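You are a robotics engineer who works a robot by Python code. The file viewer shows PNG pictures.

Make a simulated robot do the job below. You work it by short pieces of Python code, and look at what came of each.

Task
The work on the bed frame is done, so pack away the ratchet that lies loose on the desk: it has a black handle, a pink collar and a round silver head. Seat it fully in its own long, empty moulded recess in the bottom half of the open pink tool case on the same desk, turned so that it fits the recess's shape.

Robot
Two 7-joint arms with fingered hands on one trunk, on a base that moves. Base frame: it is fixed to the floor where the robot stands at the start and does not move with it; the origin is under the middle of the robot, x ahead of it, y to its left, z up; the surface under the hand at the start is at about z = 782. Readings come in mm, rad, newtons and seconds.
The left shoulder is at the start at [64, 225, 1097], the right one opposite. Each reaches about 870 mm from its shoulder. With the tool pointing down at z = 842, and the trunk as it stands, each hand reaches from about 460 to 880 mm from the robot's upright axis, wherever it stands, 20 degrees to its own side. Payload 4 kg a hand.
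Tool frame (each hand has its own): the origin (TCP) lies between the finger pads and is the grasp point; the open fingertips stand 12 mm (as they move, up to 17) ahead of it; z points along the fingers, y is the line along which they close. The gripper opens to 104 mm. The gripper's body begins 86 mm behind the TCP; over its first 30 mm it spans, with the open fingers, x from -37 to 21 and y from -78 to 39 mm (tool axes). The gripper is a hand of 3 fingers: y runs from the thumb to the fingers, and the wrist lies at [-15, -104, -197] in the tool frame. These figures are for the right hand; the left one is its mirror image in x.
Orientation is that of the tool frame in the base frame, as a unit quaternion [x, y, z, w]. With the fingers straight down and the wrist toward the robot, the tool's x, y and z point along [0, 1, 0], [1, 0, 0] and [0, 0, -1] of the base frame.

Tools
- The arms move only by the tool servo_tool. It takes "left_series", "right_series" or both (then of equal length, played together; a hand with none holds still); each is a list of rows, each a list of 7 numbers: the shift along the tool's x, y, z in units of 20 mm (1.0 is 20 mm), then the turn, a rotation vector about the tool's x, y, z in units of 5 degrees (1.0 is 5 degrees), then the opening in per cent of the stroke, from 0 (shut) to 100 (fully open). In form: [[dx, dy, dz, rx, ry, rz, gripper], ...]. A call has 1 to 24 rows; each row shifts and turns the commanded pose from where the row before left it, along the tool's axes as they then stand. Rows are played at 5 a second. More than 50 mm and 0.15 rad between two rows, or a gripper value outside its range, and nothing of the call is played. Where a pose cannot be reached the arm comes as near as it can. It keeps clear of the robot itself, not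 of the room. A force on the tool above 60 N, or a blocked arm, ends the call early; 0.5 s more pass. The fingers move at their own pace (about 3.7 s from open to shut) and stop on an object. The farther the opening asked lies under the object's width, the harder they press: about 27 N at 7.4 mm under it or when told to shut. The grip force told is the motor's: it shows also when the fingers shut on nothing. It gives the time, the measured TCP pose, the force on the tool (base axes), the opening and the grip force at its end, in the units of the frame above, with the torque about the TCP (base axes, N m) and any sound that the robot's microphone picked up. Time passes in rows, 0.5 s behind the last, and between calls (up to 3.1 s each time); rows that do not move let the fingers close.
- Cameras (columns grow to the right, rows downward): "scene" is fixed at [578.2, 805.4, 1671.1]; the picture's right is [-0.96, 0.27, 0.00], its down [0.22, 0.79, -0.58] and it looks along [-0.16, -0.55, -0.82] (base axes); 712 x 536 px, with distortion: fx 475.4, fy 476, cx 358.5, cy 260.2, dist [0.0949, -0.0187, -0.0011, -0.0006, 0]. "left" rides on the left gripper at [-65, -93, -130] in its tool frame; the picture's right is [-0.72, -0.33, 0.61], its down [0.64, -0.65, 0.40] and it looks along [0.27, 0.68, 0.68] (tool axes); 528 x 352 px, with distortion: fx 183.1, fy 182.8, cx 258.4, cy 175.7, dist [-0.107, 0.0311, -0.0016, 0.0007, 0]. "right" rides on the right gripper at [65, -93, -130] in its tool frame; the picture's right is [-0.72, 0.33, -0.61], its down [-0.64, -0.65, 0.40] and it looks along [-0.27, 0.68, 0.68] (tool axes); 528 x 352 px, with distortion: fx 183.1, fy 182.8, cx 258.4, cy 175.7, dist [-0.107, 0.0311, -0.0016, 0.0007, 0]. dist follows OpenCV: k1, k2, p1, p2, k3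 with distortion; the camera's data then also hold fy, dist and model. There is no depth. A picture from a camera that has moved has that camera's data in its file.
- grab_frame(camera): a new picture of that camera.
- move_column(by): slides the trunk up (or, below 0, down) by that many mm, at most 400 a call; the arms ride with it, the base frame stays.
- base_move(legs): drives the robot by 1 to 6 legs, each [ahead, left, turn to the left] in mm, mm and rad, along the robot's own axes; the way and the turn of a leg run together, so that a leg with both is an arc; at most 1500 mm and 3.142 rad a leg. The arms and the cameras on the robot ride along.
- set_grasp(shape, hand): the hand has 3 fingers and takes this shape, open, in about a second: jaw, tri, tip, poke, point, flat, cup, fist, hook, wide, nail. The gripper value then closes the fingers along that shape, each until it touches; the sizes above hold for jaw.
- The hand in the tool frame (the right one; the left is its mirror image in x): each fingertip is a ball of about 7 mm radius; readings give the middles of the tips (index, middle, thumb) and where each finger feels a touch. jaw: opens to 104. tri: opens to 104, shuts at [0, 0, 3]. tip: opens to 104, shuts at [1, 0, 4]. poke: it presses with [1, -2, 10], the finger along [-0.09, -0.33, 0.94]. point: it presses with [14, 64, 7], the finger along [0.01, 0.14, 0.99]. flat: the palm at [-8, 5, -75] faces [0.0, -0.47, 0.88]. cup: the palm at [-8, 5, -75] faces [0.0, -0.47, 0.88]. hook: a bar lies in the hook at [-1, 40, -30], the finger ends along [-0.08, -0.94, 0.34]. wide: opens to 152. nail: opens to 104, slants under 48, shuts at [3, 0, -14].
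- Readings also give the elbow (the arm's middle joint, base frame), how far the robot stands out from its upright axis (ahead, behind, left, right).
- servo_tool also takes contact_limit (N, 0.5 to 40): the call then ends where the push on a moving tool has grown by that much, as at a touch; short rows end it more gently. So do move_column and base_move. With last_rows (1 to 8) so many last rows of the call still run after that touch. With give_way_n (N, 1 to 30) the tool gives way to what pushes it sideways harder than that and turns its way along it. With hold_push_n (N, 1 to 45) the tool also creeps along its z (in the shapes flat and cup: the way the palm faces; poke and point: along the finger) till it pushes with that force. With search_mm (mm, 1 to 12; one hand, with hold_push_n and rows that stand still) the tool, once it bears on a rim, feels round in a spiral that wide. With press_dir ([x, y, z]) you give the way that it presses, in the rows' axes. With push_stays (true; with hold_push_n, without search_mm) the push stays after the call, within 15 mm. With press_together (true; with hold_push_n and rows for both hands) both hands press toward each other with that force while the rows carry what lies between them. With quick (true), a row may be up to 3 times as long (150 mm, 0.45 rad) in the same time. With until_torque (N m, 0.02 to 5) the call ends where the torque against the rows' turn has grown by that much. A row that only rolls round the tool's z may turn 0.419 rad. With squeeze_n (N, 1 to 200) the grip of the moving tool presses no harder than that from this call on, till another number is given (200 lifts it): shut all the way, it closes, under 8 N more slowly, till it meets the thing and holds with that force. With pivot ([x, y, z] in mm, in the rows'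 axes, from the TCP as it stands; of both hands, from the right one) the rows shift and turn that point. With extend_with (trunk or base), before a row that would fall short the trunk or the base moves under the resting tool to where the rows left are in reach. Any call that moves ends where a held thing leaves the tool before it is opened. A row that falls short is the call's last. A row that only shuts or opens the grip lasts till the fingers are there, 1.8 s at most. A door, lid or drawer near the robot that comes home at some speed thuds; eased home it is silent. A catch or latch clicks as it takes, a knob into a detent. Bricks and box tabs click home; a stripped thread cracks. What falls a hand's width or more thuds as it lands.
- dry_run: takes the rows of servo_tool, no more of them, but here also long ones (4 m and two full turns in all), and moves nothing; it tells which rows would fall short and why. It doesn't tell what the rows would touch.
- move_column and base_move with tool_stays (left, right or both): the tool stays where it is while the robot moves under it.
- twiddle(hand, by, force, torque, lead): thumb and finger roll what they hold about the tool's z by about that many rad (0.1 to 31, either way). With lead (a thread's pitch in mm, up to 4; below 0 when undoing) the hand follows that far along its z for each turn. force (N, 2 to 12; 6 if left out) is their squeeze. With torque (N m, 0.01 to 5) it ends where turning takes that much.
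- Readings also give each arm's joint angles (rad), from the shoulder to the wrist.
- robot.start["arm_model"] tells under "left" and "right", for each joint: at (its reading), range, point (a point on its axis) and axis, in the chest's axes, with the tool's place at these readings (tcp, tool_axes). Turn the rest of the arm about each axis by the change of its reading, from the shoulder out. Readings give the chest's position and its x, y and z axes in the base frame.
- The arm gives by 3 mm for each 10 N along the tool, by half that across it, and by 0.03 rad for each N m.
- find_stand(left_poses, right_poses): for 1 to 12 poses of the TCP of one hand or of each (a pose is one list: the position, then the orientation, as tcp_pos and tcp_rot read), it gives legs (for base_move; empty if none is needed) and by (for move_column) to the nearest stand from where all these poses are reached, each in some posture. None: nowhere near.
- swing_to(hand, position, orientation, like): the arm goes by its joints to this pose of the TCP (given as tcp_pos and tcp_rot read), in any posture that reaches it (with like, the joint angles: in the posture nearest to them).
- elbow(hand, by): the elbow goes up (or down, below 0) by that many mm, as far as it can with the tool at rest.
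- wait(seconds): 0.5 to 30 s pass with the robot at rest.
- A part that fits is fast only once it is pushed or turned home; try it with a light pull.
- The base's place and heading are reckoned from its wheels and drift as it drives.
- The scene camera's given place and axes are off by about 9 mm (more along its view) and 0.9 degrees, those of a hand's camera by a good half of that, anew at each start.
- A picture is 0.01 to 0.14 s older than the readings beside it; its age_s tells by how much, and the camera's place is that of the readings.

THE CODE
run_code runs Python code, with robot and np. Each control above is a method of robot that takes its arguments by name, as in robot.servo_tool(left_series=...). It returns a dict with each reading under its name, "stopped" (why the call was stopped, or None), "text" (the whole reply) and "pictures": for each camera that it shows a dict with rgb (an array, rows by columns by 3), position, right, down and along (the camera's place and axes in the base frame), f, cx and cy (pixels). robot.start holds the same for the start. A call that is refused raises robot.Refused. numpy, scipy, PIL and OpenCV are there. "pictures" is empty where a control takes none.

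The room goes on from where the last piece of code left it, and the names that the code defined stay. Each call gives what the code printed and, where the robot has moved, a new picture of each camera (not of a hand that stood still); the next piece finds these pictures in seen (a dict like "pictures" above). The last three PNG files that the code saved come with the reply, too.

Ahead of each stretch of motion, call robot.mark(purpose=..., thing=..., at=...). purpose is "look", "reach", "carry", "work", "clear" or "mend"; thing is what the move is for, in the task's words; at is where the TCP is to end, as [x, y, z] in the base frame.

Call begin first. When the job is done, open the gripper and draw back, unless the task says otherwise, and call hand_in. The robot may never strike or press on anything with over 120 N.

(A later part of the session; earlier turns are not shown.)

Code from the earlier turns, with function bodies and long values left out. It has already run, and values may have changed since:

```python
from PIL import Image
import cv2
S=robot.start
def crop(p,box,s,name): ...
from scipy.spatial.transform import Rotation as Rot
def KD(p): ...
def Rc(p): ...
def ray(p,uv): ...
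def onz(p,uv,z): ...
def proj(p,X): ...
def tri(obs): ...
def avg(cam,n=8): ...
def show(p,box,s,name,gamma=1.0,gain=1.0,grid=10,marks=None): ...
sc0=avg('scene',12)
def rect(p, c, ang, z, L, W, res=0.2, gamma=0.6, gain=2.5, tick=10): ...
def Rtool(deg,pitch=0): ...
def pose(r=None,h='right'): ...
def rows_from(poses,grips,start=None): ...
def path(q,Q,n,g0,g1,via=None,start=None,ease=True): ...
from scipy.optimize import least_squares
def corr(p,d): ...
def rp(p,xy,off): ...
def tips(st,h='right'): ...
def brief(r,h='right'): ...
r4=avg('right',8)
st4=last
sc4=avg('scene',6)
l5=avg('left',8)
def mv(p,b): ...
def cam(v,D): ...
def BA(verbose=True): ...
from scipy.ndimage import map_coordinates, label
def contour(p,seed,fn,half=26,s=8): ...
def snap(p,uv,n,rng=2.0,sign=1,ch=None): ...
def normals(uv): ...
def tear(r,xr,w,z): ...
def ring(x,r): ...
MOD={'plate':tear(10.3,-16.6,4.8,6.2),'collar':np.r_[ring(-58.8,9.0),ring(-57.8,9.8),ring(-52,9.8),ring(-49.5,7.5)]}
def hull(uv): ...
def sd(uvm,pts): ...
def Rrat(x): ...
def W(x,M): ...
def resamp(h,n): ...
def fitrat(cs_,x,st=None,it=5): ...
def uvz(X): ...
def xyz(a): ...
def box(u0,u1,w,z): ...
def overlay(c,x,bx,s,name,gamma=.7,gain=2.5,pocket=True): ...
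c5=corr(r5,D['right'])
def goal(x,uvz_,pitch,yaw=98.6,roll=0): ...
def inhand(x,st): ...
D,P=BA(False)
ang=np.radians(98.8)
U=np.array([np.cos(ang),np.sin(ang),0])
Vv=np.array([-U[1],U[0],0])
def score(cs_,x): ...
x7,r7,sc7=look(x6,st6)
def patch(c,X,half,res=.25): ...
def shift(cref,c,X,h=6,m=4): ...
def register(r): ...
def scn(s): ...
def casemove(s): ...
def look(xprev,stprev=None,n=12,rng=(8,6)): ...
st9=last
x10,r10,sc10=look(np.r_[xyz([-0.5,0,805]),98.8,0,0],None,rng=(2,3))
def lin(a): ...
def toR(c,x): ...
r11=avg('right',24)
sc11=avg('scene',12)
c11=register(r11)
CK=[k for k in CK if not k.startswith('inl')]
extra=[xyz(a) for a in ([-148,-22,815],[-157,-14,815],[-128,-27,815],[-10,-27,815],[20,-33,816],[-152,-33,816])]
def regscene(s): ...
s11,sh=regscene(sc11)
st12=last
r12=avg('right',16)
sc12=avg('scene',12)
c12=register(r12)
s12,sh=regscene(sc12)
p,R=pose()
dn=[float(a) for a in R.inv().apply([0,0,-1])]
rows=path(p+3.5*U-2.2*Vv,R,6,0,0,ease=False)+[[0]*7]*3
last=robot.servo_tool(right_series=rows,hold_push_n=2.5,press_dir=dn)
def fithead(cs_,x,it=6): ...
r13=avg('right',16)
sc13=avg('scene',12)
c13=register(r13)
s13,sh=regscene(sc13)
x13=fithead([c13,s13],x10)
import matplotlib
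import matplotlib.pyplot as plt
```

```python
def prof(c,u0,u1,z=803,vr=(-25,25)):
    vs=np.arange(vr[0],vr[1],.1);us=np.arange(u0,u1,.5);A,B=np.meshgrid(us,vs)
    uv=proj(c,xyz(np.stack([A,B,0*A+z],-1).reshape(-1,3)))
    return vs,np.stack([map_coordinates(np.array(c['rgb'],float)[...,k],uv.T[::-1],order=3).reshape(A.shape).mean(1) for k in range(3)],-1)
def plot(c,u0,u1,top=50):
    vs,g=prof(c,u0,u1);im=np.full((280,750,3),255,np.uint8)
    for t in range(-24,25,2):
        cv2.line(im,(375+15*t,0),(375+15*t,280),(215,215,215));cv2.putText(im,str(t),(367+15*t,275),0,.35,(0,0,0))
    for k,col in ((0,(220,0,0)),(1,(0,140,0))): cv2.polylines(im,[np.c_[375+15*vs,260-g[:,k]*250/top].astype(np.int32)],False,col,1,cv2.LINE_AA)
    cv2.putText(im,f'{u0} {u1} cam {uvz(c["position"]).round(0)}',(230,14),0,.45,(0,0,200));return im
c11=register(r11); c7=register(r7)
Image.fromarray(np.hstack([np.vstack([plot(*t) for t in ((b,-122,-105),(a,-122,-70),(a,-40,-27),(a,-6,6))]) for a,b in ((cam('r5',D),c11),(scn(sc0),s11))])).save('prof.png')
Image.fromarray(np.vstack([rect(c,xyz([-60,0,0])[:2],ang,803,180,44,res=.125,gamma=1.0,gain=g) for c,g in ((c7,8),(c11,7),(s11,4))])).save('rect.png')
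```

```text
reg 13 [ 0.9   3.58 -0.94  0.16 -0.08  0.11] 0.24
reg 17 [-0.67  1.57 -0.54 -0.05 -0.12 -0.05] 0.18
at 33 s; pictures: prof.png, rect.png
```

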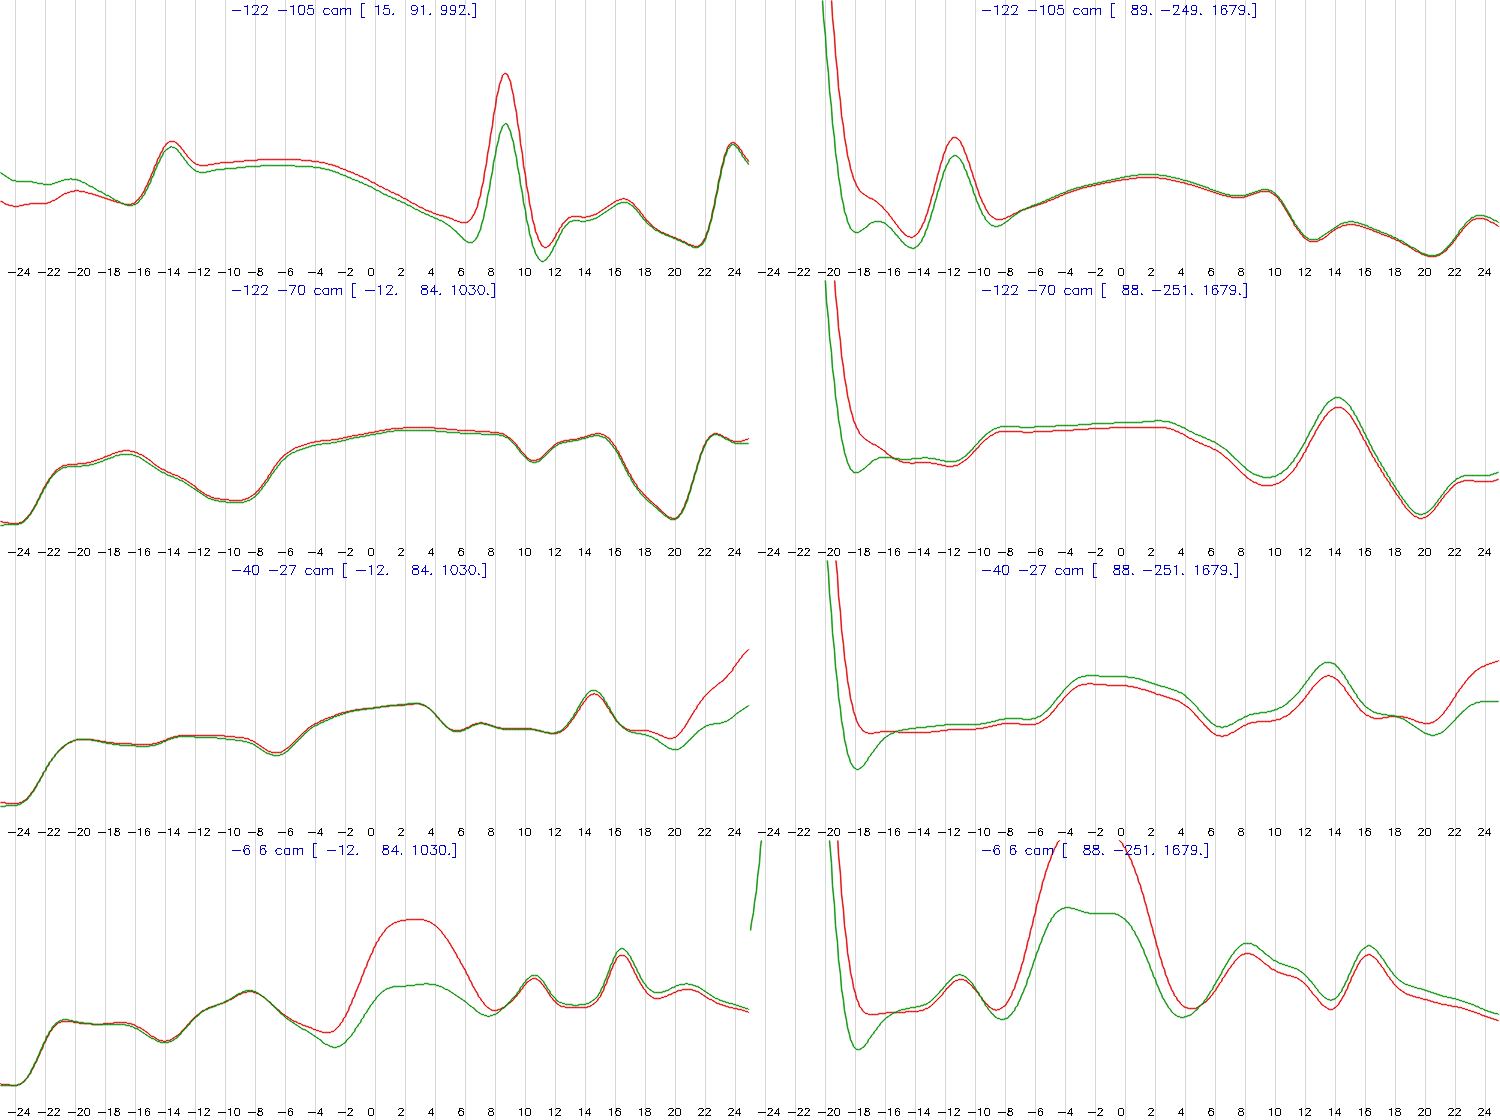

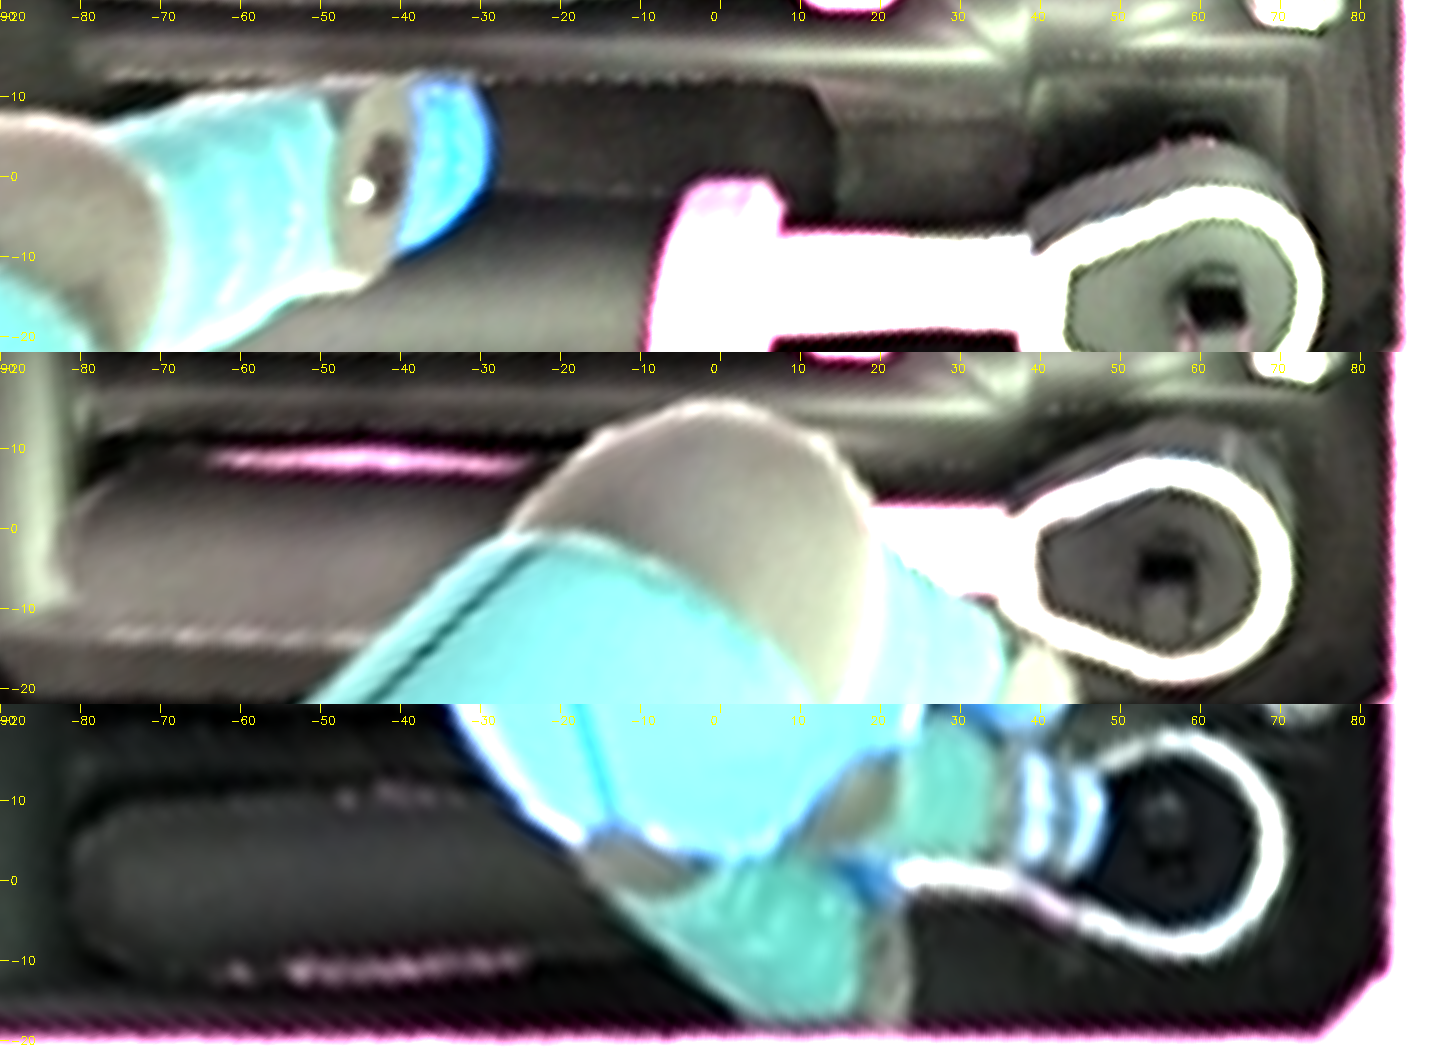

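```python
p,R=pose()
last=robot.servo_tool(right_series=path(p-3*U-3*Vv+[0,0,3],R,3,0,0,via=p+[0,0,3])); t=uvz(tips(last))[0]; print(t,last['right_fingertips'][0],last['right_contact_force'])
p,R=pose()
dv=-1.5-t[1]; dz=824.0-t[2]
rows=path(p+(-5.5-t[0])*U+dv*Vv+[0,0,dz],R,8,0,0,via=p+1*U+dv*Vv+[0,0,dz],ease=False)
last=robot.servo_tool(right_series=rows,contact_limit=3); brief(last); print(uvz(tips(last)))
st14=last; r14=avg('right',16); sc14=avg('scene',12)
c14=register(r14); s14,sh=regscene(sc14)
x14=fithead([c14,s14],x10)
overlay(c14,x14,(190,150,320,270),9,'r.png',gain=4,gamma=.8); overlay(s14,x14,(410,385,505,495),9,'s.png',gain=3.5,gamma=.8)
```

```text
[-12.01   1.59 822.95] [3.4, -3.2, 2.1] [-1.0, -1.1, -0.1]
stopped: None
clock: 36.0
right_tcp_pos: [346.5, 676.1, 826.4]
right_tcp_rot: [0.644, 0.754, 0.085, -0.098]
right_contact_force: [0.3, -0.1, 1.1]
right_torque: [0.03, 0.0, -0.01]
right_finger_gap: 0.0
right_gripper_force: 0.1
right_shape: poke
right_fingertips: [[3.1, -2.2, 2.6], [-8.9, -4.2, -46.6], [6.5, -3.9, -40.7]]
right_touch: [[6.5, -1.9, 7.6], -, -]
right_joint angles: [1.278, 0.403, -1.395, 2.098, 0.586, -1.484, 1.902]
right_elbow: [340.1, 287.8, 1026.9]
right joints allow a turn about the tool's z of: [1.396, -2.967]
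robot x, y, heading: [-62.1, 529.8, 0.007]
stands out: [473.0, 318.0, 601.0, 314.0]
[[ -6.27  -3.77 824.68]
 [-30.53  -1.76 869.13]
 [-14.13  -2.01 867.39]]
reg 10 [ 0.97  2.32 -1.82 -0.09 -0.1  -0.01] 0.21
scene reg 9 case moved at head/tail [array([ 1.04, -1.32,  0.  ]), array([ 1.04, -0.25,  0.  ])]
head [  0.22  -0.18 809.87] [99.83 -3.96  5.57] [35, 38]
at 36 s; pictures: scene, right, r.png, s.png
```

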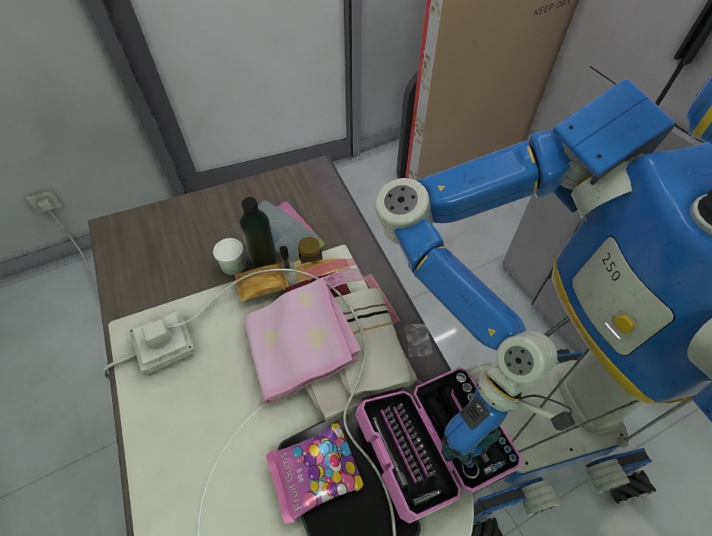

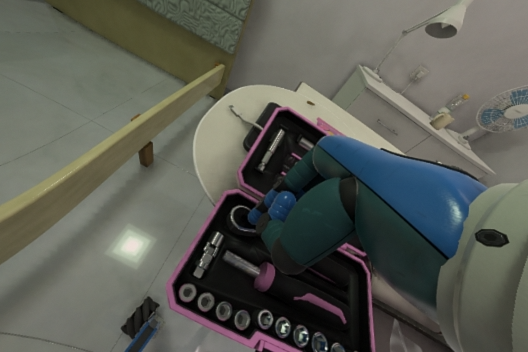

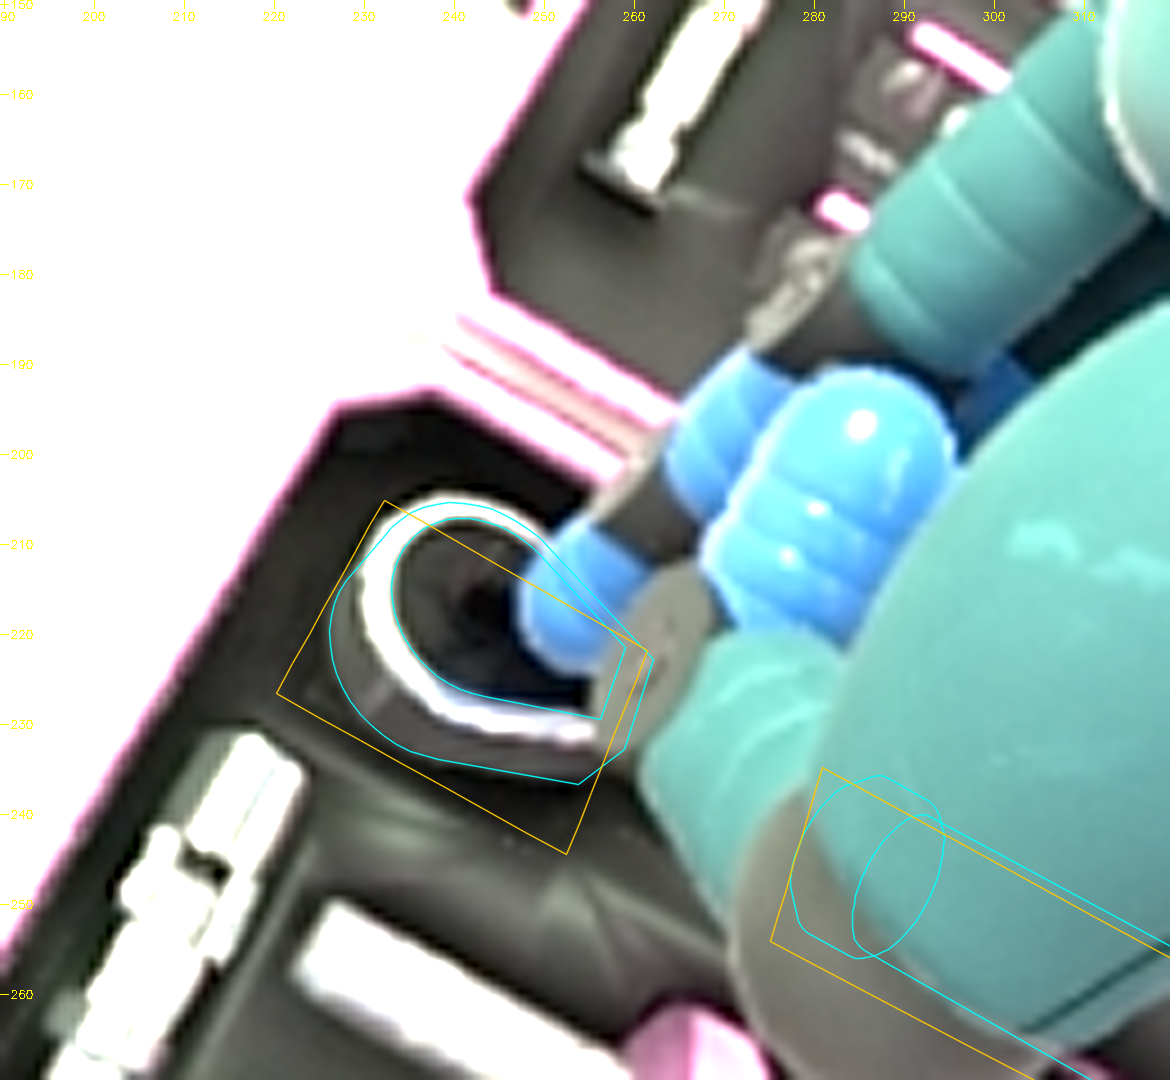

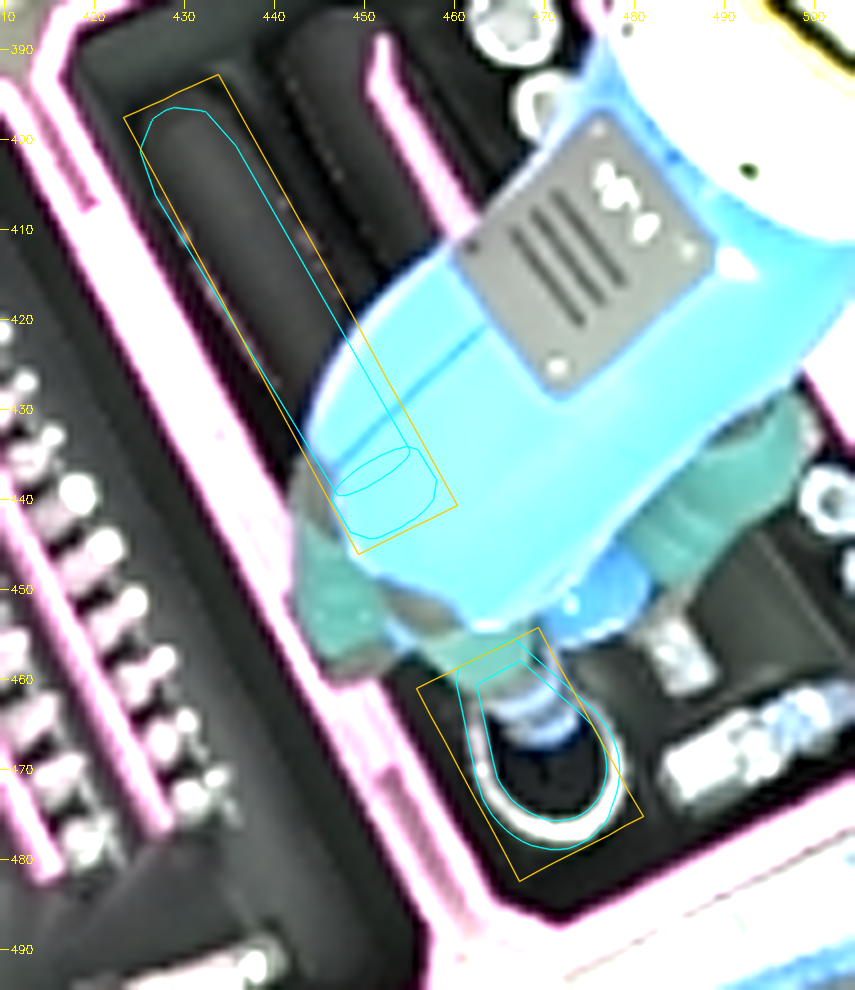

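```python
p,R=pose()
Q=Rot.from_rotvec(np.radians(-13)*U)*R
print(np.array([U,Vv,[0,0,1]])@Q.apply([-0.09,-0.33,0.94]))
tipt=np.array([2.8,-1.0,2.8])
q=xyz([-13.5,-2.0,825.5])-Q.apply(tipt)
rows=path(q,Q,5,0,0); print(robot.dry_run(right_series=rows)['text'])
last=robot.servo_tool(right_series=rows); print(uvz(tips(last))[0],last['right_contact_force'])
p,R=pose(); dn=[float(a) for a in R.inv().apply([0,0,-1])]
last=robot.servo_tool(right_series=[[0]*7]*9,hold_push_n=12,press_dir=dn); brief(last); print(uvz(tips(last)))
st15=last; r15=avg('right',16); sc15=avg('scene',12)
c15=register(r15); s15,sh=regscene(sc15)
x15=fithead([c15,s15],x10)
overlay(c15,x15,(190,150,320,270),9,'r.png',gain=4,gamma=.8); overlay(s15,x15,(410,385,505,495),9,'s.png',gain=3.5,gamma=.8)
```

```text
[ 0.15  0.11 -0.98]
every row is in reach
right fingertips at the last pose, as now bent (base frame): [[341.0, 672.0, 826.0], [333.0, 646.0, 868.0], [331.0, 662.0, 867.0]]
[-13.88  -2.49 824.24] [0.2, 0.5, -0.3]
stopped: None
clock: 39.5
right_tcp_pos: [344.9, 669.7, 820.2]
right_tcp_rot: [0.628, 0.758, 0.174, -0.025]
right_contact_force: [1.3, 0.1, 10.8]
right_mean force: [1.91, 0.46, 9.21]
right_torque: [0.0, -0.02, 0.05]
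right_finger_gap: 0.0
right_gripper_force: 0.1
right_shape: poke
right_fingertips: [[1.9, 0.7, 3.3], [-8.9, -4.2, -46.6], [6.0, -2.9, -41.3]]
right_touch: [[0.2, 0.0, 8.4], -, -]
right_joint angles: [1.258, 0.391, -1.536, 2.176, 0.262, -1.567, 2.007]
right_elbow: [333.2, 283.4, 1018.0]
right joints allow a turn about the tool's z of: [1.222, -3.84]
robot x, y, heading: [-62.1, 529.8, 0.007]
stands out: [473.0, 318.0, 601.0, 320.0]
[[-13.3   -4.72 817.75]
 [-36.91  10.53 860.66]
 [-21.13   9.02 859.81]]
reg 10 [-0.28 -1.49  3.2  -0.42  1.09  1.07] 0.4
scene reg 9 case moved at head/tail [array([0.81, 3.61, 0.  ]), array([0.84, 0.92, 0.  ])]
head [  0.22  -2.09 804.62] [98.5  -0.71 12.75] [3, 47]
at 39 s; pictures: scene, right, r.png, s.png
```

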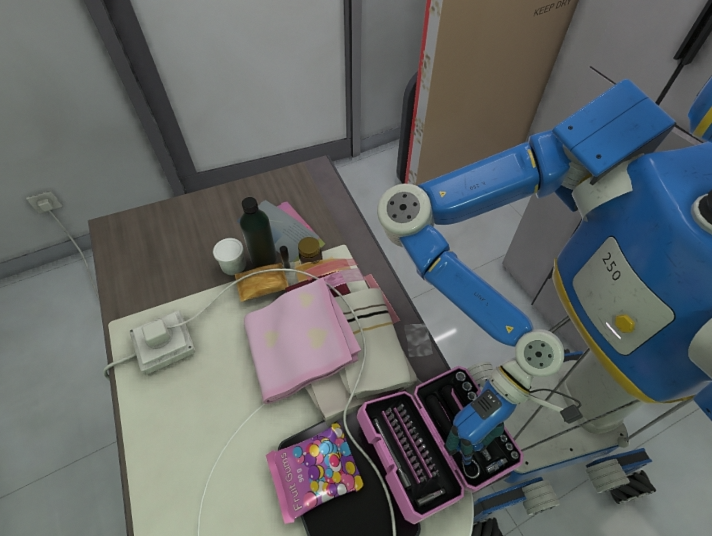

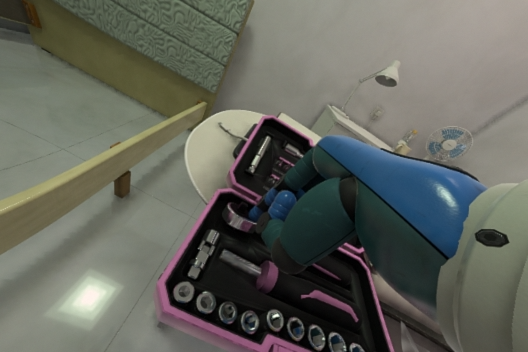

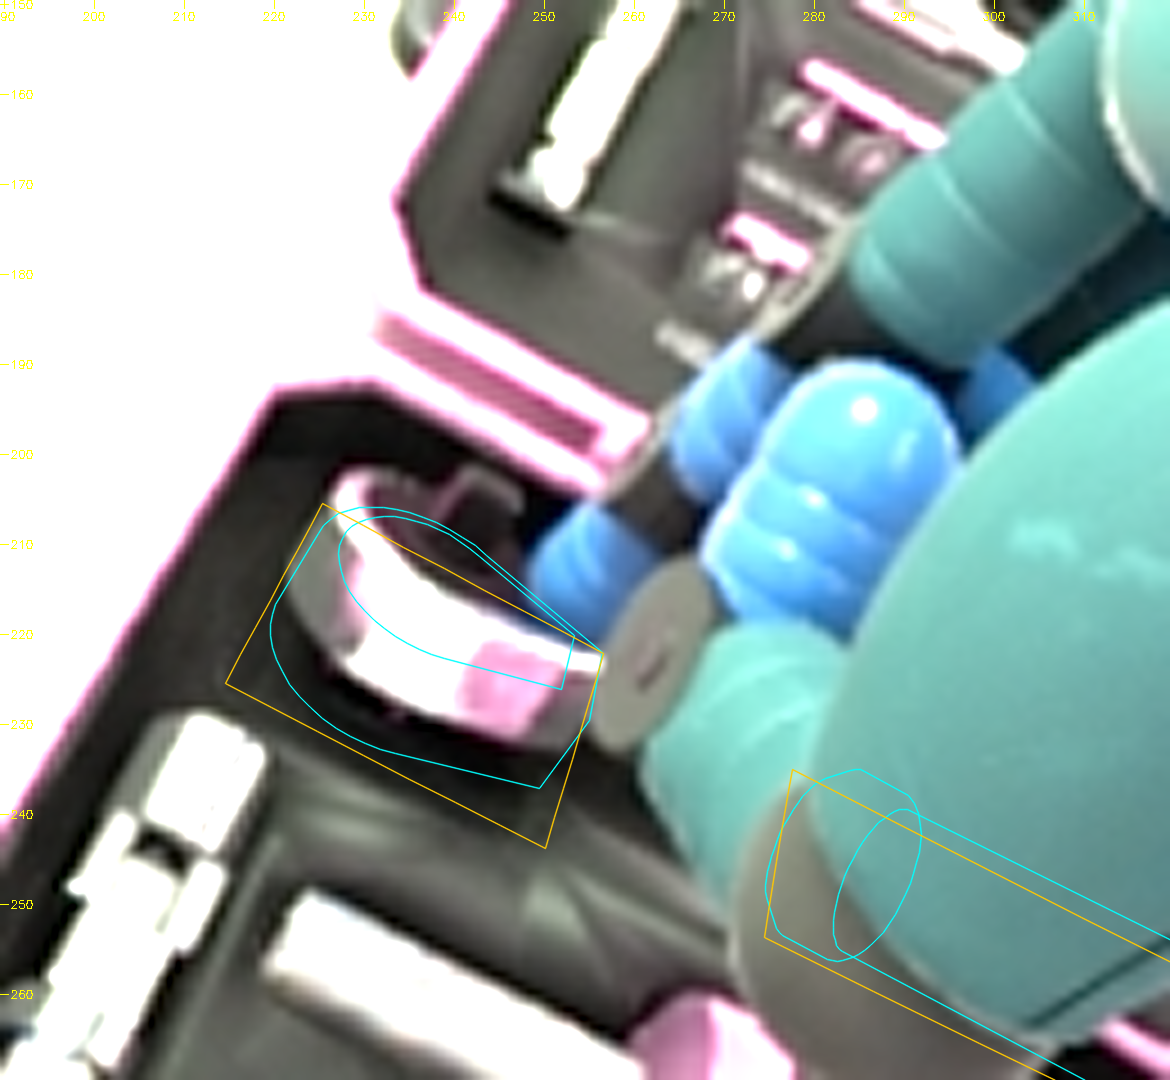

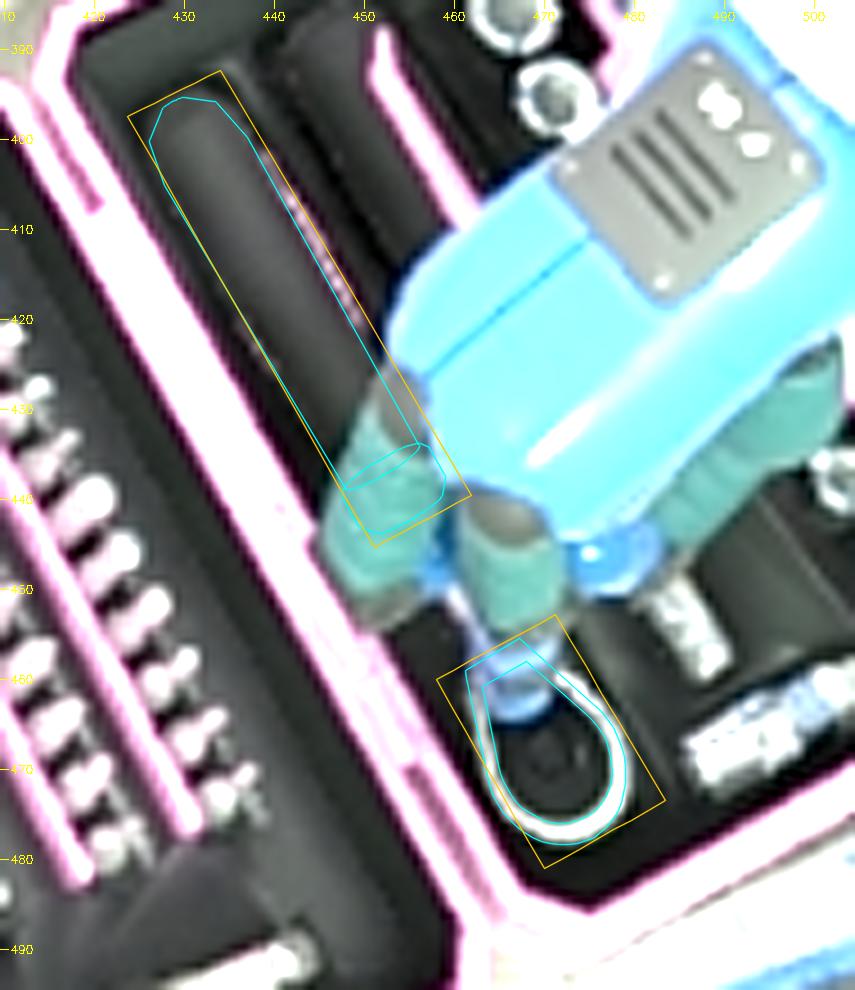

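```python
def tooled(r,st):
    c=corr(r,D['right']);p,R=pose(st);q=dict(c);q['position']=R.inv().apply(c['position']-p)
    for k in('right','down','along'): q[k]=R.inv().apply(c[k])
    return q
def side(c,x0,res=.15):
    ys=np.arange(-55,55,res);zs=np.arange(-55,20,res);A,B=np.meshgrid(ys,zs)
    uv=proj(c,np.stack([0*A+x0,A,B],-1).reshape(-1,3)).reshape(A.shape+(2,)).astype(np.float32)
    im=(np.clip(cv2.remap(np.array(c['rgb'],np.float32),uv[...,0],uv[...,1],cv2.INTER_CUBIC)/255*1.5,0,1)**.7*255).astype(np.uint8).copy()
    for t in range(-50,51,10):
        cv2.putText(im,str(t),(int((t+55)/res)-8,14),0,.38,(255,255,0));cv2.putText(im,str(t),(2,int((t+55)/res)+4),0,.38,(255,255,0))
        for s in range(-50,21,10): cv2.circle(im,(int((t+55)/res),int((s+55)/res)),1,(255,255,0),-1)
    return im
t4=tooled(r4,st4)
Image.fromarray(np.hstack([side(t4,4),side(tooled(r12,st12),3)])).save('side.png')
p4,R4=pose(st4); s4=corr(sc4,D['scene']);c4=corr(r4,D['right'])
for k,a,b in (('itip',(259.5,205),(333,191)),('idip',(267,193.5),(329.5,188.3)),('ipip',(285.5,173),(325.3,183)),('ttip',(250,230),(344,185.8)),('tip joint',(258,235),(347.7,179.5)),('tmcp',(284,243),(350.5,168))):
    X,e=tri([(c4,a),(s4,b)]);print(k,R4.inv().apply(X-p4),e)
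for ro in (15,22,28):
    y=fitrat([c15,s15],np.r_[xyz([0.2,-1.5,808.5]),98.8,-2,ro],it=1) if False else None
best=max(((score([c15,s15],y),tuple(y)) for y in (np.r_[xyz([u,v,z]),98.8,-2,ro] for u in (0,1) for v in np.arange(-4,1.1,.5) for z in np.arange(805,812,.5) for ro in range(14,36,3))))
x15=np.array(best[1]);print(best[0],uvz(x15[:3]),x15[3:])
overlay(c15,x15,(205,180,285,250),14,'r.png',gain=3,gamma=.8)
```

```text
itip [ 6.42 11.48  1.3 ] [np.float64(1.8), np.float64(1.8)]
idip [  8.49  19.24 -10.93] [np.float64(0.4), np.float64(0.4)]
ipip [ 12.34  29.39 -35.65] [np.float64(0.7), np.float64(0.7)]
ttip [  5.14 -16.53  -0.76] [np.float64(0.6), np.float64(0.6)]
tip joint [  6.04 -25.42 -17.95] [np.float64(0.8), np.float64(0.8)]
tmcp [  2.23 -34.39 -45.65] [np.float64(0.7), np.float64(0.7)]
1.2705421797932717 [  1.   -1.5 809.5] [98.8 -2.  29. ]
at 39 s; pictures: side.png, r.png
```

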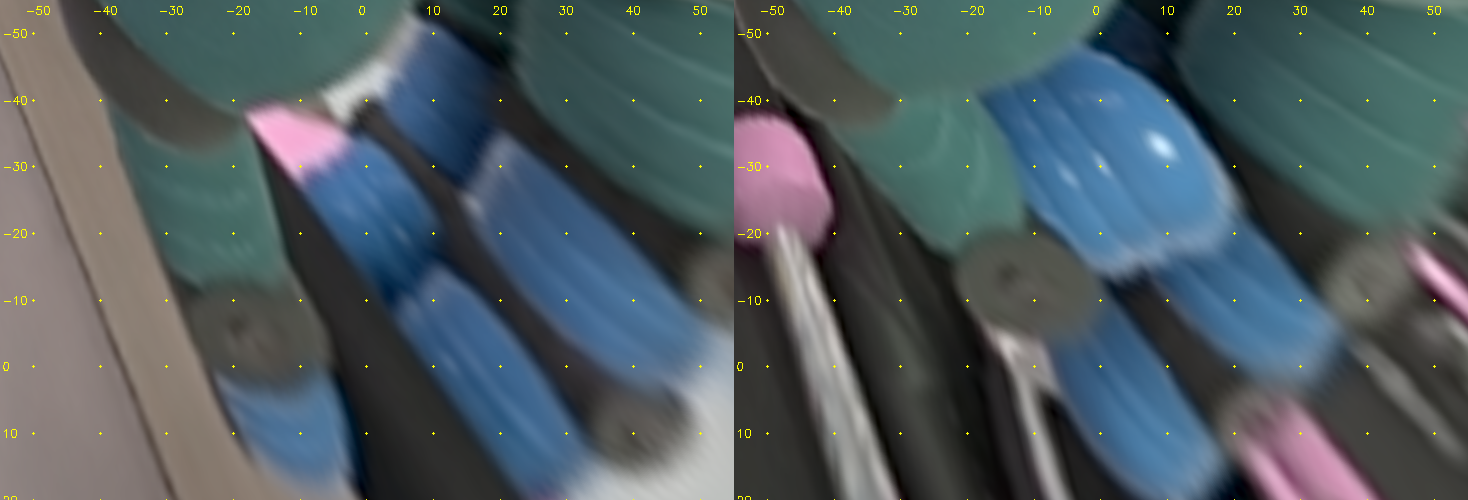

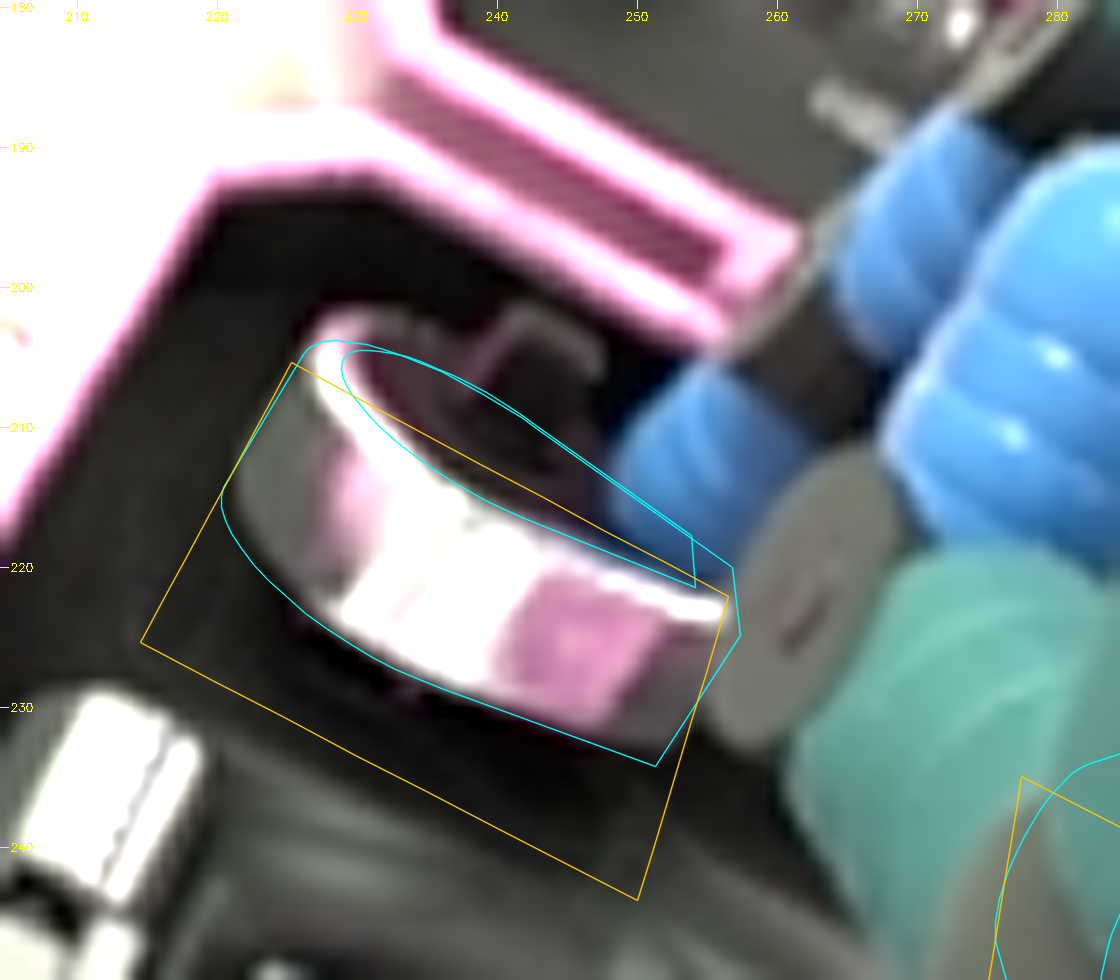

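```python
AM=S['arm_model']
def rod(a,t):
    K=np.array([[0,-a[2],a[1]],[a[2],0,-a[0]],[-a[1],a[0],0]]);return np.eye(3)+np.sin(t)*K+(1-np.cos(t))*K@K
for h in AM:
    AM[h]['ax']=np.array(AM[h]['axis'])/np.linalg.norm(AM[h]['axis'],axis=1)[:,None];AM[h]['pt']=np.array(AM[h]['point']);AM[h]['rg']=np.array(AM[h]['range'])
CH=(np.array(last['chest position']),np.array(last['chest axes']).T)
def fk(h,q,jac=False):
    m=AM[h];R=CH[1].copy();t=CH[0].copy();pts=[];axs=[]
    for i in range(7):
        pts.append(R@m['pt'][i]+t);axs.append(R@m['ax'][i])
        Ri=rod(m['ax'][i],q[i]-m['at'][i]);t=t+R@(m['pt'][i]-Ri@m['pt'][i]);R=R@Ri
    p=R@np.array(m['tcp'])+t;Q=R@np.array(m['tool_axes']).T;pts=np.array(pts);axs=np.array(axs)
    return (p,Q,pts,np.r_[np.cross(axs,p-pts).T/300,axs.T]) if jac else (p,Q,pts)
def ik(h,p,Q,q0,it=40,center=.05):
    q=np.array(q0,float);rg=AM[h]['rg']
    for k in range(it):
        a,A,_,J=fk(h,q,True);e=np.r_[(p-a)/300,cv2.Rodrigues(Q@A.T)[0].ravel()]
        if np.linalg.norm(e)<2e-3 and k>1: break
        Jp=J.T@np.linalg.inv(J@J.T+1e-3*np.eye(6));n=((rg.mean(1)-q)/(rg[:,1]-rg[:,0])*2)**5
        dq=Jp@e+(np.eye(7)-Jp@J)@n*center;dq*=min(1,.35/np.abs(dq).max());q=np.clip(q+dq,rg[:,0]+.03,rg[:,1]-.03)
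    return q,np.linalg.norm(e)
def track(h,q0,p1,Q1,n=6):
    p0,Q0,_=fk(h,q0);rv=cv2.Rodrigues(Q1@Q0.T)[0].ravel();q=q0;em=0
    for s in np.arange(1,n+1)/n:
        q,e=ik(h,p0+(p1-p0)*s,cv2.Rodrigues(rv*s)[0]@Q0,q,12,.15);em=max(em,e)
    return q,em
def margin(h,q): rg=AM[h]['rg'];return np.minimum(q-rg[:,0],rg[:,1]-q).min()
for h in AM: print(fk(h,last[h+'_joint angles'])[0],last[h+'_tcp_pos'])
R0=Rtool(100.5).as_matrix()
qR0=np.array(st9['right_joint angles']);qL0,e=track('left',last['left_joint angles'],np.array([350,630,880.]),R0);print(qL0,e)
rng=np.random.default_rng(0);res=[]
import time;t0=time.time()
X180=np.diag([1,-1,-1.])
for Qr in Rot.random(2500,random_state=1):
    if time.time()-t0>45: break
    A=Qr.as_matrix();B=A@X180
    dR=A@[0,.6,.8]
    if dR[1]<.3: continue
    c=np.array([rng.uniform(300,460),rng.uniform(500,620),rng.uniform(960,1100)])
    q1,e1=track('right',qR0,c,A)
    if e1>.03: continue
    q2,e2=track('left',qL0,c,B)
    if e2>.03: continue
    res.append((min(margin('right',q1),margin('left',q2)),np.abs(q1-qR0).sum()+np.abs(q2-qL0).sum(),c,A,q1,q2))
res.sort(key=lambda t:t[1]-12*min(t[0],.35));print(len(res))
for m,tr,c,A,q1,q2 in res[:12]: print(round(m,2),round(tr,1),c.round(),'head',A[:,0],'d',A@[0,.6,.8],q1,q2)
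```

```text
[307.74 955.07 992.05] [310.6, 959.0, 990.1]
[342.38 665.62 820.63] [344.9, 669.7, 820.2]
[-1.05  2.54  1.1   2.42  1.04 -1.17  2.2 ] 0.34887131428889845
12
0.15 7.3 [ 354.  592. 1067.] head [-0.2   0.82 -0.53] d [-0.17  0.5   0.85] [ 1.41  0.68 -1.91  1.86 -2.02 -1.67  1.77] [-0.88  2.42  1.22  2.04  2.35 -0.86  1.12]
0.21 8.1 [ 414.  601. 1055.] head [-0.04  0.73 -0.68] d [-0.47  0.59  0.66] [ 1.53  0.59 -1.99  1.43 -2.18 -1.77  1.94] [-0.9   2.35  1.09  2.12  2.04 -0.43  1.17]
0.13 7.5 [ 413.  583. 1021.] head [ 0.75  0.64 -0.17] d [-0.52  0.73  0.45] [ 0.69  0.37 -0.64  1.35  2.73 -1.46  1.83] [-0.89  2.41  0.96  2.22  0.56 -0.04  1.64]
0.07 8.7 [ 319.  551. 1047.] head [-0.89 -0.33  0.32] d [-0.14  0.85  0.51] [ 0.54  0.84 -0.73  2.03  0.03  0.76  1.61] [-1.06  2.24  1.14  2.44  2.77 -0.28  2.48]
0.08 8.8 [ 335.  599. 1064.] head [ 0.67  0.73 -0.14] d [-0.5   0.57  0.65] [ 0.5   0.28 -0.64  1.65  2.78 -1.31  1.89] [-0.56  2.28  0.99  2.38  1.85 -0.48  0.66]
0.16 10.3 [ 361.  608. 1050.] head [0.91 0.36 0.19] d [-0.38  0.6   0.7 ] [ 0.47  0.14 -0.57  1.51  2.7  -1.3   1.36] [-0.75  2.35  1.11  2.24  2.13 -0.53 -0.2 ]
0.03 8.8 [ 419.  577. 1031.] head [0.76 0.64 0.09] d [-0.53  0.54  0.65] [ 0.69  0.17 -0.55  1.14  2.8  -1.66  1.61] [-0.76  2.54  1.02  2.15  1.67 -0.36  0.54]
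0.08 10.5 [ 421.  552. 1098.] head [-0.97  0.04 -0.26] d [-0.14  0.75  0.64] [ 0.49  0.19 -0.15  1.73 -0.7   1.08  1.6 ] [-1.07  2.44  1.27  1.94  2.69 -0.65  1.93]
0.03 9.9 [ 433.  530. 1054.] head [-0.89 -0.32 -0.32] d [-0.44  0.79  0.43] [ 0.85  0.64 -0.66  1.39 -0.15  1.37  1.31] [-0.97  2.53  0.96  2.21  2.17  0.13  2.57]
0.09 10.9 [ 447.  585. 1007.] head [-0.94 -0.29 -0.2 ] d [-0.33  0.59  0.74] [ 0.69  0.1  -0.31  1.07 -0.41  1.57  1.41] [-1.    2.48  1.03  2.1   2.17 -0.38  2.62]
0.05 12.0 [351. 607. 997.] head [ 0.92 -0.27  0.29] d [-0.14  0.48  0.87] [ 0.28 -0.07 -0.54  1.38  2.73 -1.34  0.66] [-0.91  2.52  1.21  2.15  2.26 -0.74 -0.89]
0.03 12.6 [ 315.  616. 1053.] head [ 0.89 -0.44  0.11] d [0.24 0.67 0.7 ] [-0.04  0.04 -0.65  2.03  2.4  -0.59  0.93] [-1.03  2.42  1.3   1.97  2.83 -1.06 -1.43]
at 39 s; pictures: none, as the robot has not moved
```

```python
pl=pose(last,'left')
print(robot.dry_run(left_series=rows_from([(np.array([352,620,900.]),Rtool(99)),(np.array([354,600,825.]),Rtool(99,6)),(np.array([343,655,813.]),Rtool(99,0))],[50]*3,pl))['text'])
def allik(h,p,Q,n=30):
    out=[]
    for i in range(n):
        q,e=ik(h,p,Q,rng.uniform(*AM[h]['rg'].T)*.8,50,.02)
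        if e<5e-3: out.append(q)
    return out
for q in allik('left',np.array([354,600,825.]),Rtool(99,6).as_matrix())[:10]: print(q,fk('left',q)[2][3])
print(fk('left',last['left_joint angles'])[2]); print(fk('right',last['right_joint angles'])[2])
```

```text
left hand would fall short: row 1, 2, 3 (row 1: joint 1, 4 at its end (1 is at the shoulder); short by 219.0 mm and 0.087 rad; the last pose is in reach with the trunk moved by -150.0 mm; with extend_with the robot looks for a place from which the rows are in reach)
left fingertips at the last pose, as now bent (base frame): [[400.0, 657.0, 812.0], [398.0, 674.0, 811.0], [284.0, 645.0, 812.0]]
[ 0.1  -0.01 -0.51  2.41  2.83  1.91 -2.6 ] [ 64.07 735.32 780.94]
[-0.09 -0.37 -0.44  2.4  -0.56 -1.75  0.17] [  9.56 628.21 801.26]
[ 0.1  -0.02 -0.5   2.41 -0.31 -1.91  0.53] [ 63.24 733.77 780.9 ]
[-0.05 -0.3  -0.45  2.4  -0.51 -1.79  0.24] [ 19.24 649.83 793.16]
[ 1.87  0.81 -2.06  2.44 -2.42  1.24 -0.67] [ 307.19  853.95 1229.71]
[ 0.88  0.83 -1.13  2.44  0.51 -1.78  1.74] [251.62 937.57 978.66]
[ 0.29  0.3  -0.62  2.42 -0.03 -1.98  0.93] [125.23 826.75 805.88]
[-0.09 -0.37 -0.44  2.4  -0.56 -1.74  0.17] [  9.35 627.91 801.38]
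[ 0.78  0.78 -1.03  2.44  0.45 -1.83  1.64] [236.98 932.04 948.06]
[ 1.5   0.91 -1.71  2.45  0.69 -1.46  2.2 ] [ 301.29  911.22 1140.26]
[[   4.44  685.23 1096.28]
 [  -2.31  754.89 1097.27]
 [ -21.32  843.02 1064.27]
 [ -41.52 1059.19 1001.59]
 [  45.06 1049.07 1063.08]
 [ 203.35  969.42 1189.34]
 [ 236.37  969.69 1145.4 ]]
[[   6.39  375.23 1096.21]
 [  26.47  309.62 1109.86]
 [ 117.57  293.12 1084.44]
 [ 332.85  283.34 1016.45]
 [ 310.22  385.68  996.05]
 [ 209.1   577.43  977.2 ]
 [ 248.93  595.31  943.81]]
at 39 s; pictures: scene
```

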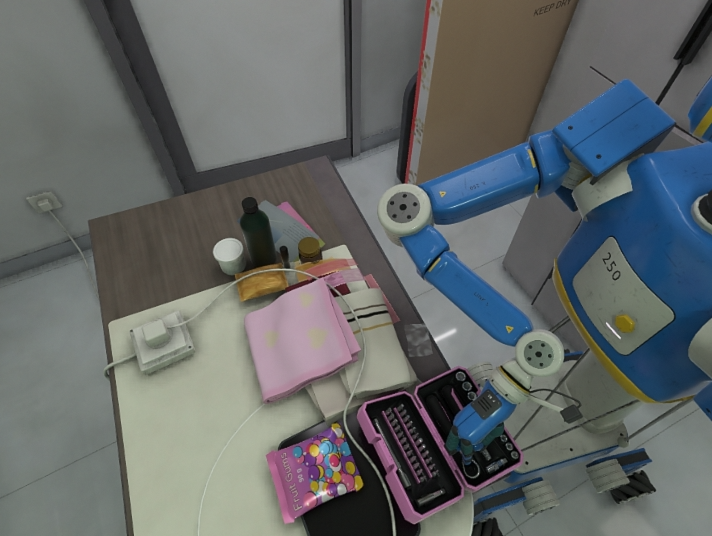

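```python
CH0=(np.array(last['chest position']),np.array(last['chest axes']).T)
for dx,dy,dz in [(0,0,0),(0,0,80),(0,0,150),(0,0,-150),(0,0,-250),(-30,80,0),(-40,140,0),(-40,100,40),(-50,40,50)]:
    CH=(CH0[0]+[dx,dy,dz],CH0[1]);o=[]
    for h,p,Q in (('left',[354,600,825.],Rtool(100,6)),('left',[344,655,813.],Rtool(100,0)),('right',[354,600,825.],Rtool(100,6))):
        q,e=ik(h,np.array(p),Q.as_matrix(),qR0,80,.03);o.append((q.round(2).tolist() if len(o)==0 else '',round(e,3),round(margin(h,q),2)))
    print((dx,dy,dz),o)
CH=CH0
# bed rail on the floor
cl5=corr(l5,D['left'])
print('block',tri([(c5,(100,112)),(cl5,(290,229))]))
for uv in [(372,345),(300,265),(235,185)]: print([onz(cl5,uv,z).round() for z in (50,200)])
for uv in [(0,118),(100,85),(200,45)]: print([onz(c5,uv,z).round() for z in (50,200)])
print('desk panel foot',onz(cl5,(420,221),0),onz(cl5,(355,178),0),'wheel',onz(cl5,(455,265),50))
```

```text
(0, 0, 0) [([1.22, 0.91, -1.44, 2.45, 0.63, -1.63, 2.02], np.float64(0.0), np.float64(0.07)), ('', np.float64(0.038), np.float64(0.03)), ('', np.float64(0.0), np.float64(0.33))]
(0, 0, 80) [([1.12, 0.84, -1.61, 2.32, 0.41, -1.53, 2.07], np.float64(0.0), np.float64(0.19)), ('', np.float64(0.001), np.float64(0.14)), ('', np.float64(0.0), np.float64(0.42))]
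(0, 0, 150) [([1.03, 0.77, -1.72, 2.17, 0.26, -1.44, 2.12], np.float64(0.001), np.float64(0.34)), ('', np.float64(0.0), np.float64(0.31)), ('', np.float64(0.0), np.float64(0.52))]
(0, 0, -150) [([1.42, 0.99, -1.04, 2.48, 1.13, -1.77, 1.91], np.float64(0.0), np.float64(0.03)), ('', np.float64(0.126), np.float64(0.03)), ('', np.float64(0.0), np.float64(0.19))]
(0, 0, -250) [([1.57, 1.01, -0.84, 2.36, 1.41, -1.87, 1.81], np.float64(0.0), np.float64(0.14)), ('', np.float64(0.0), np.float64(0.07)), ('', np.float64(0.0), np.float64(0.12))]
(-30, 80, 0) [([1.28, 0.64, -1.41, 2.21, 0.68, -1.68, 2.01], np.float64(0.0), np.float64(0.31)), ('', np.float64(0.0), np.float64(0.22)), ('', np.float64(0.001), np.float64(0.27))]
(-40, 140, 0) [([1.32, 0.45, -1.39, 2.03, 0.7, -1.7, 2.01], np.float64(0.0), np.float64(0.31)), ('', np.float64(0.0), np.float64(0.27)), ('', np.float64(0.0), np.float64(0.19))]
(-40, 100, 40) [([1.24, 0.55, -1.47, 2.09, 0.6, -1.62, 2.02], np.float64(0.001), np.float64(0.39)), ('', np.float64(0.002), np.float64(0.34)), ('', np.float64(0.0), np.float64(0.31))]
(-50, 40, 50) [([1.2, 0.74, -1.5, 2.17, 0.56, -1.52, 1.98], np.float64(0.0), np.float64(0.34)), ('', np.float64(0.0), np.float64(0.28)), ('', np.float64(0.001), np.float64(0.48))]
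block (array([ 680.59, 1246.1 ,  141.17]), [np.float64(0.3), np.float64(0.3)])
[array([  70., 1190.,   50.]), array([  91., 1148.,  200.])]
[array([ 502., 1326.,   50.]), array([ 462., 1265.,  200.])]
[array([1395., 1565.,   50.]), array([1229., 1471.,  200.])]
[array([ 426., 1387.,   50.]), array([ 400., 1276.,  200.])]
[array([ 836., 1459.,   50.]), array([ 747., 1337.,  200.])]
[array([1923., 1664.,   50.]), array([1668., 1511.,  200.])]
desk panel foot [379.3  687.78   0.  ] [765.07 764.86   0.  ] wheel [182.64 731.53  50.  ]
at 39 s; pictures: none, as the robot has not moved
```

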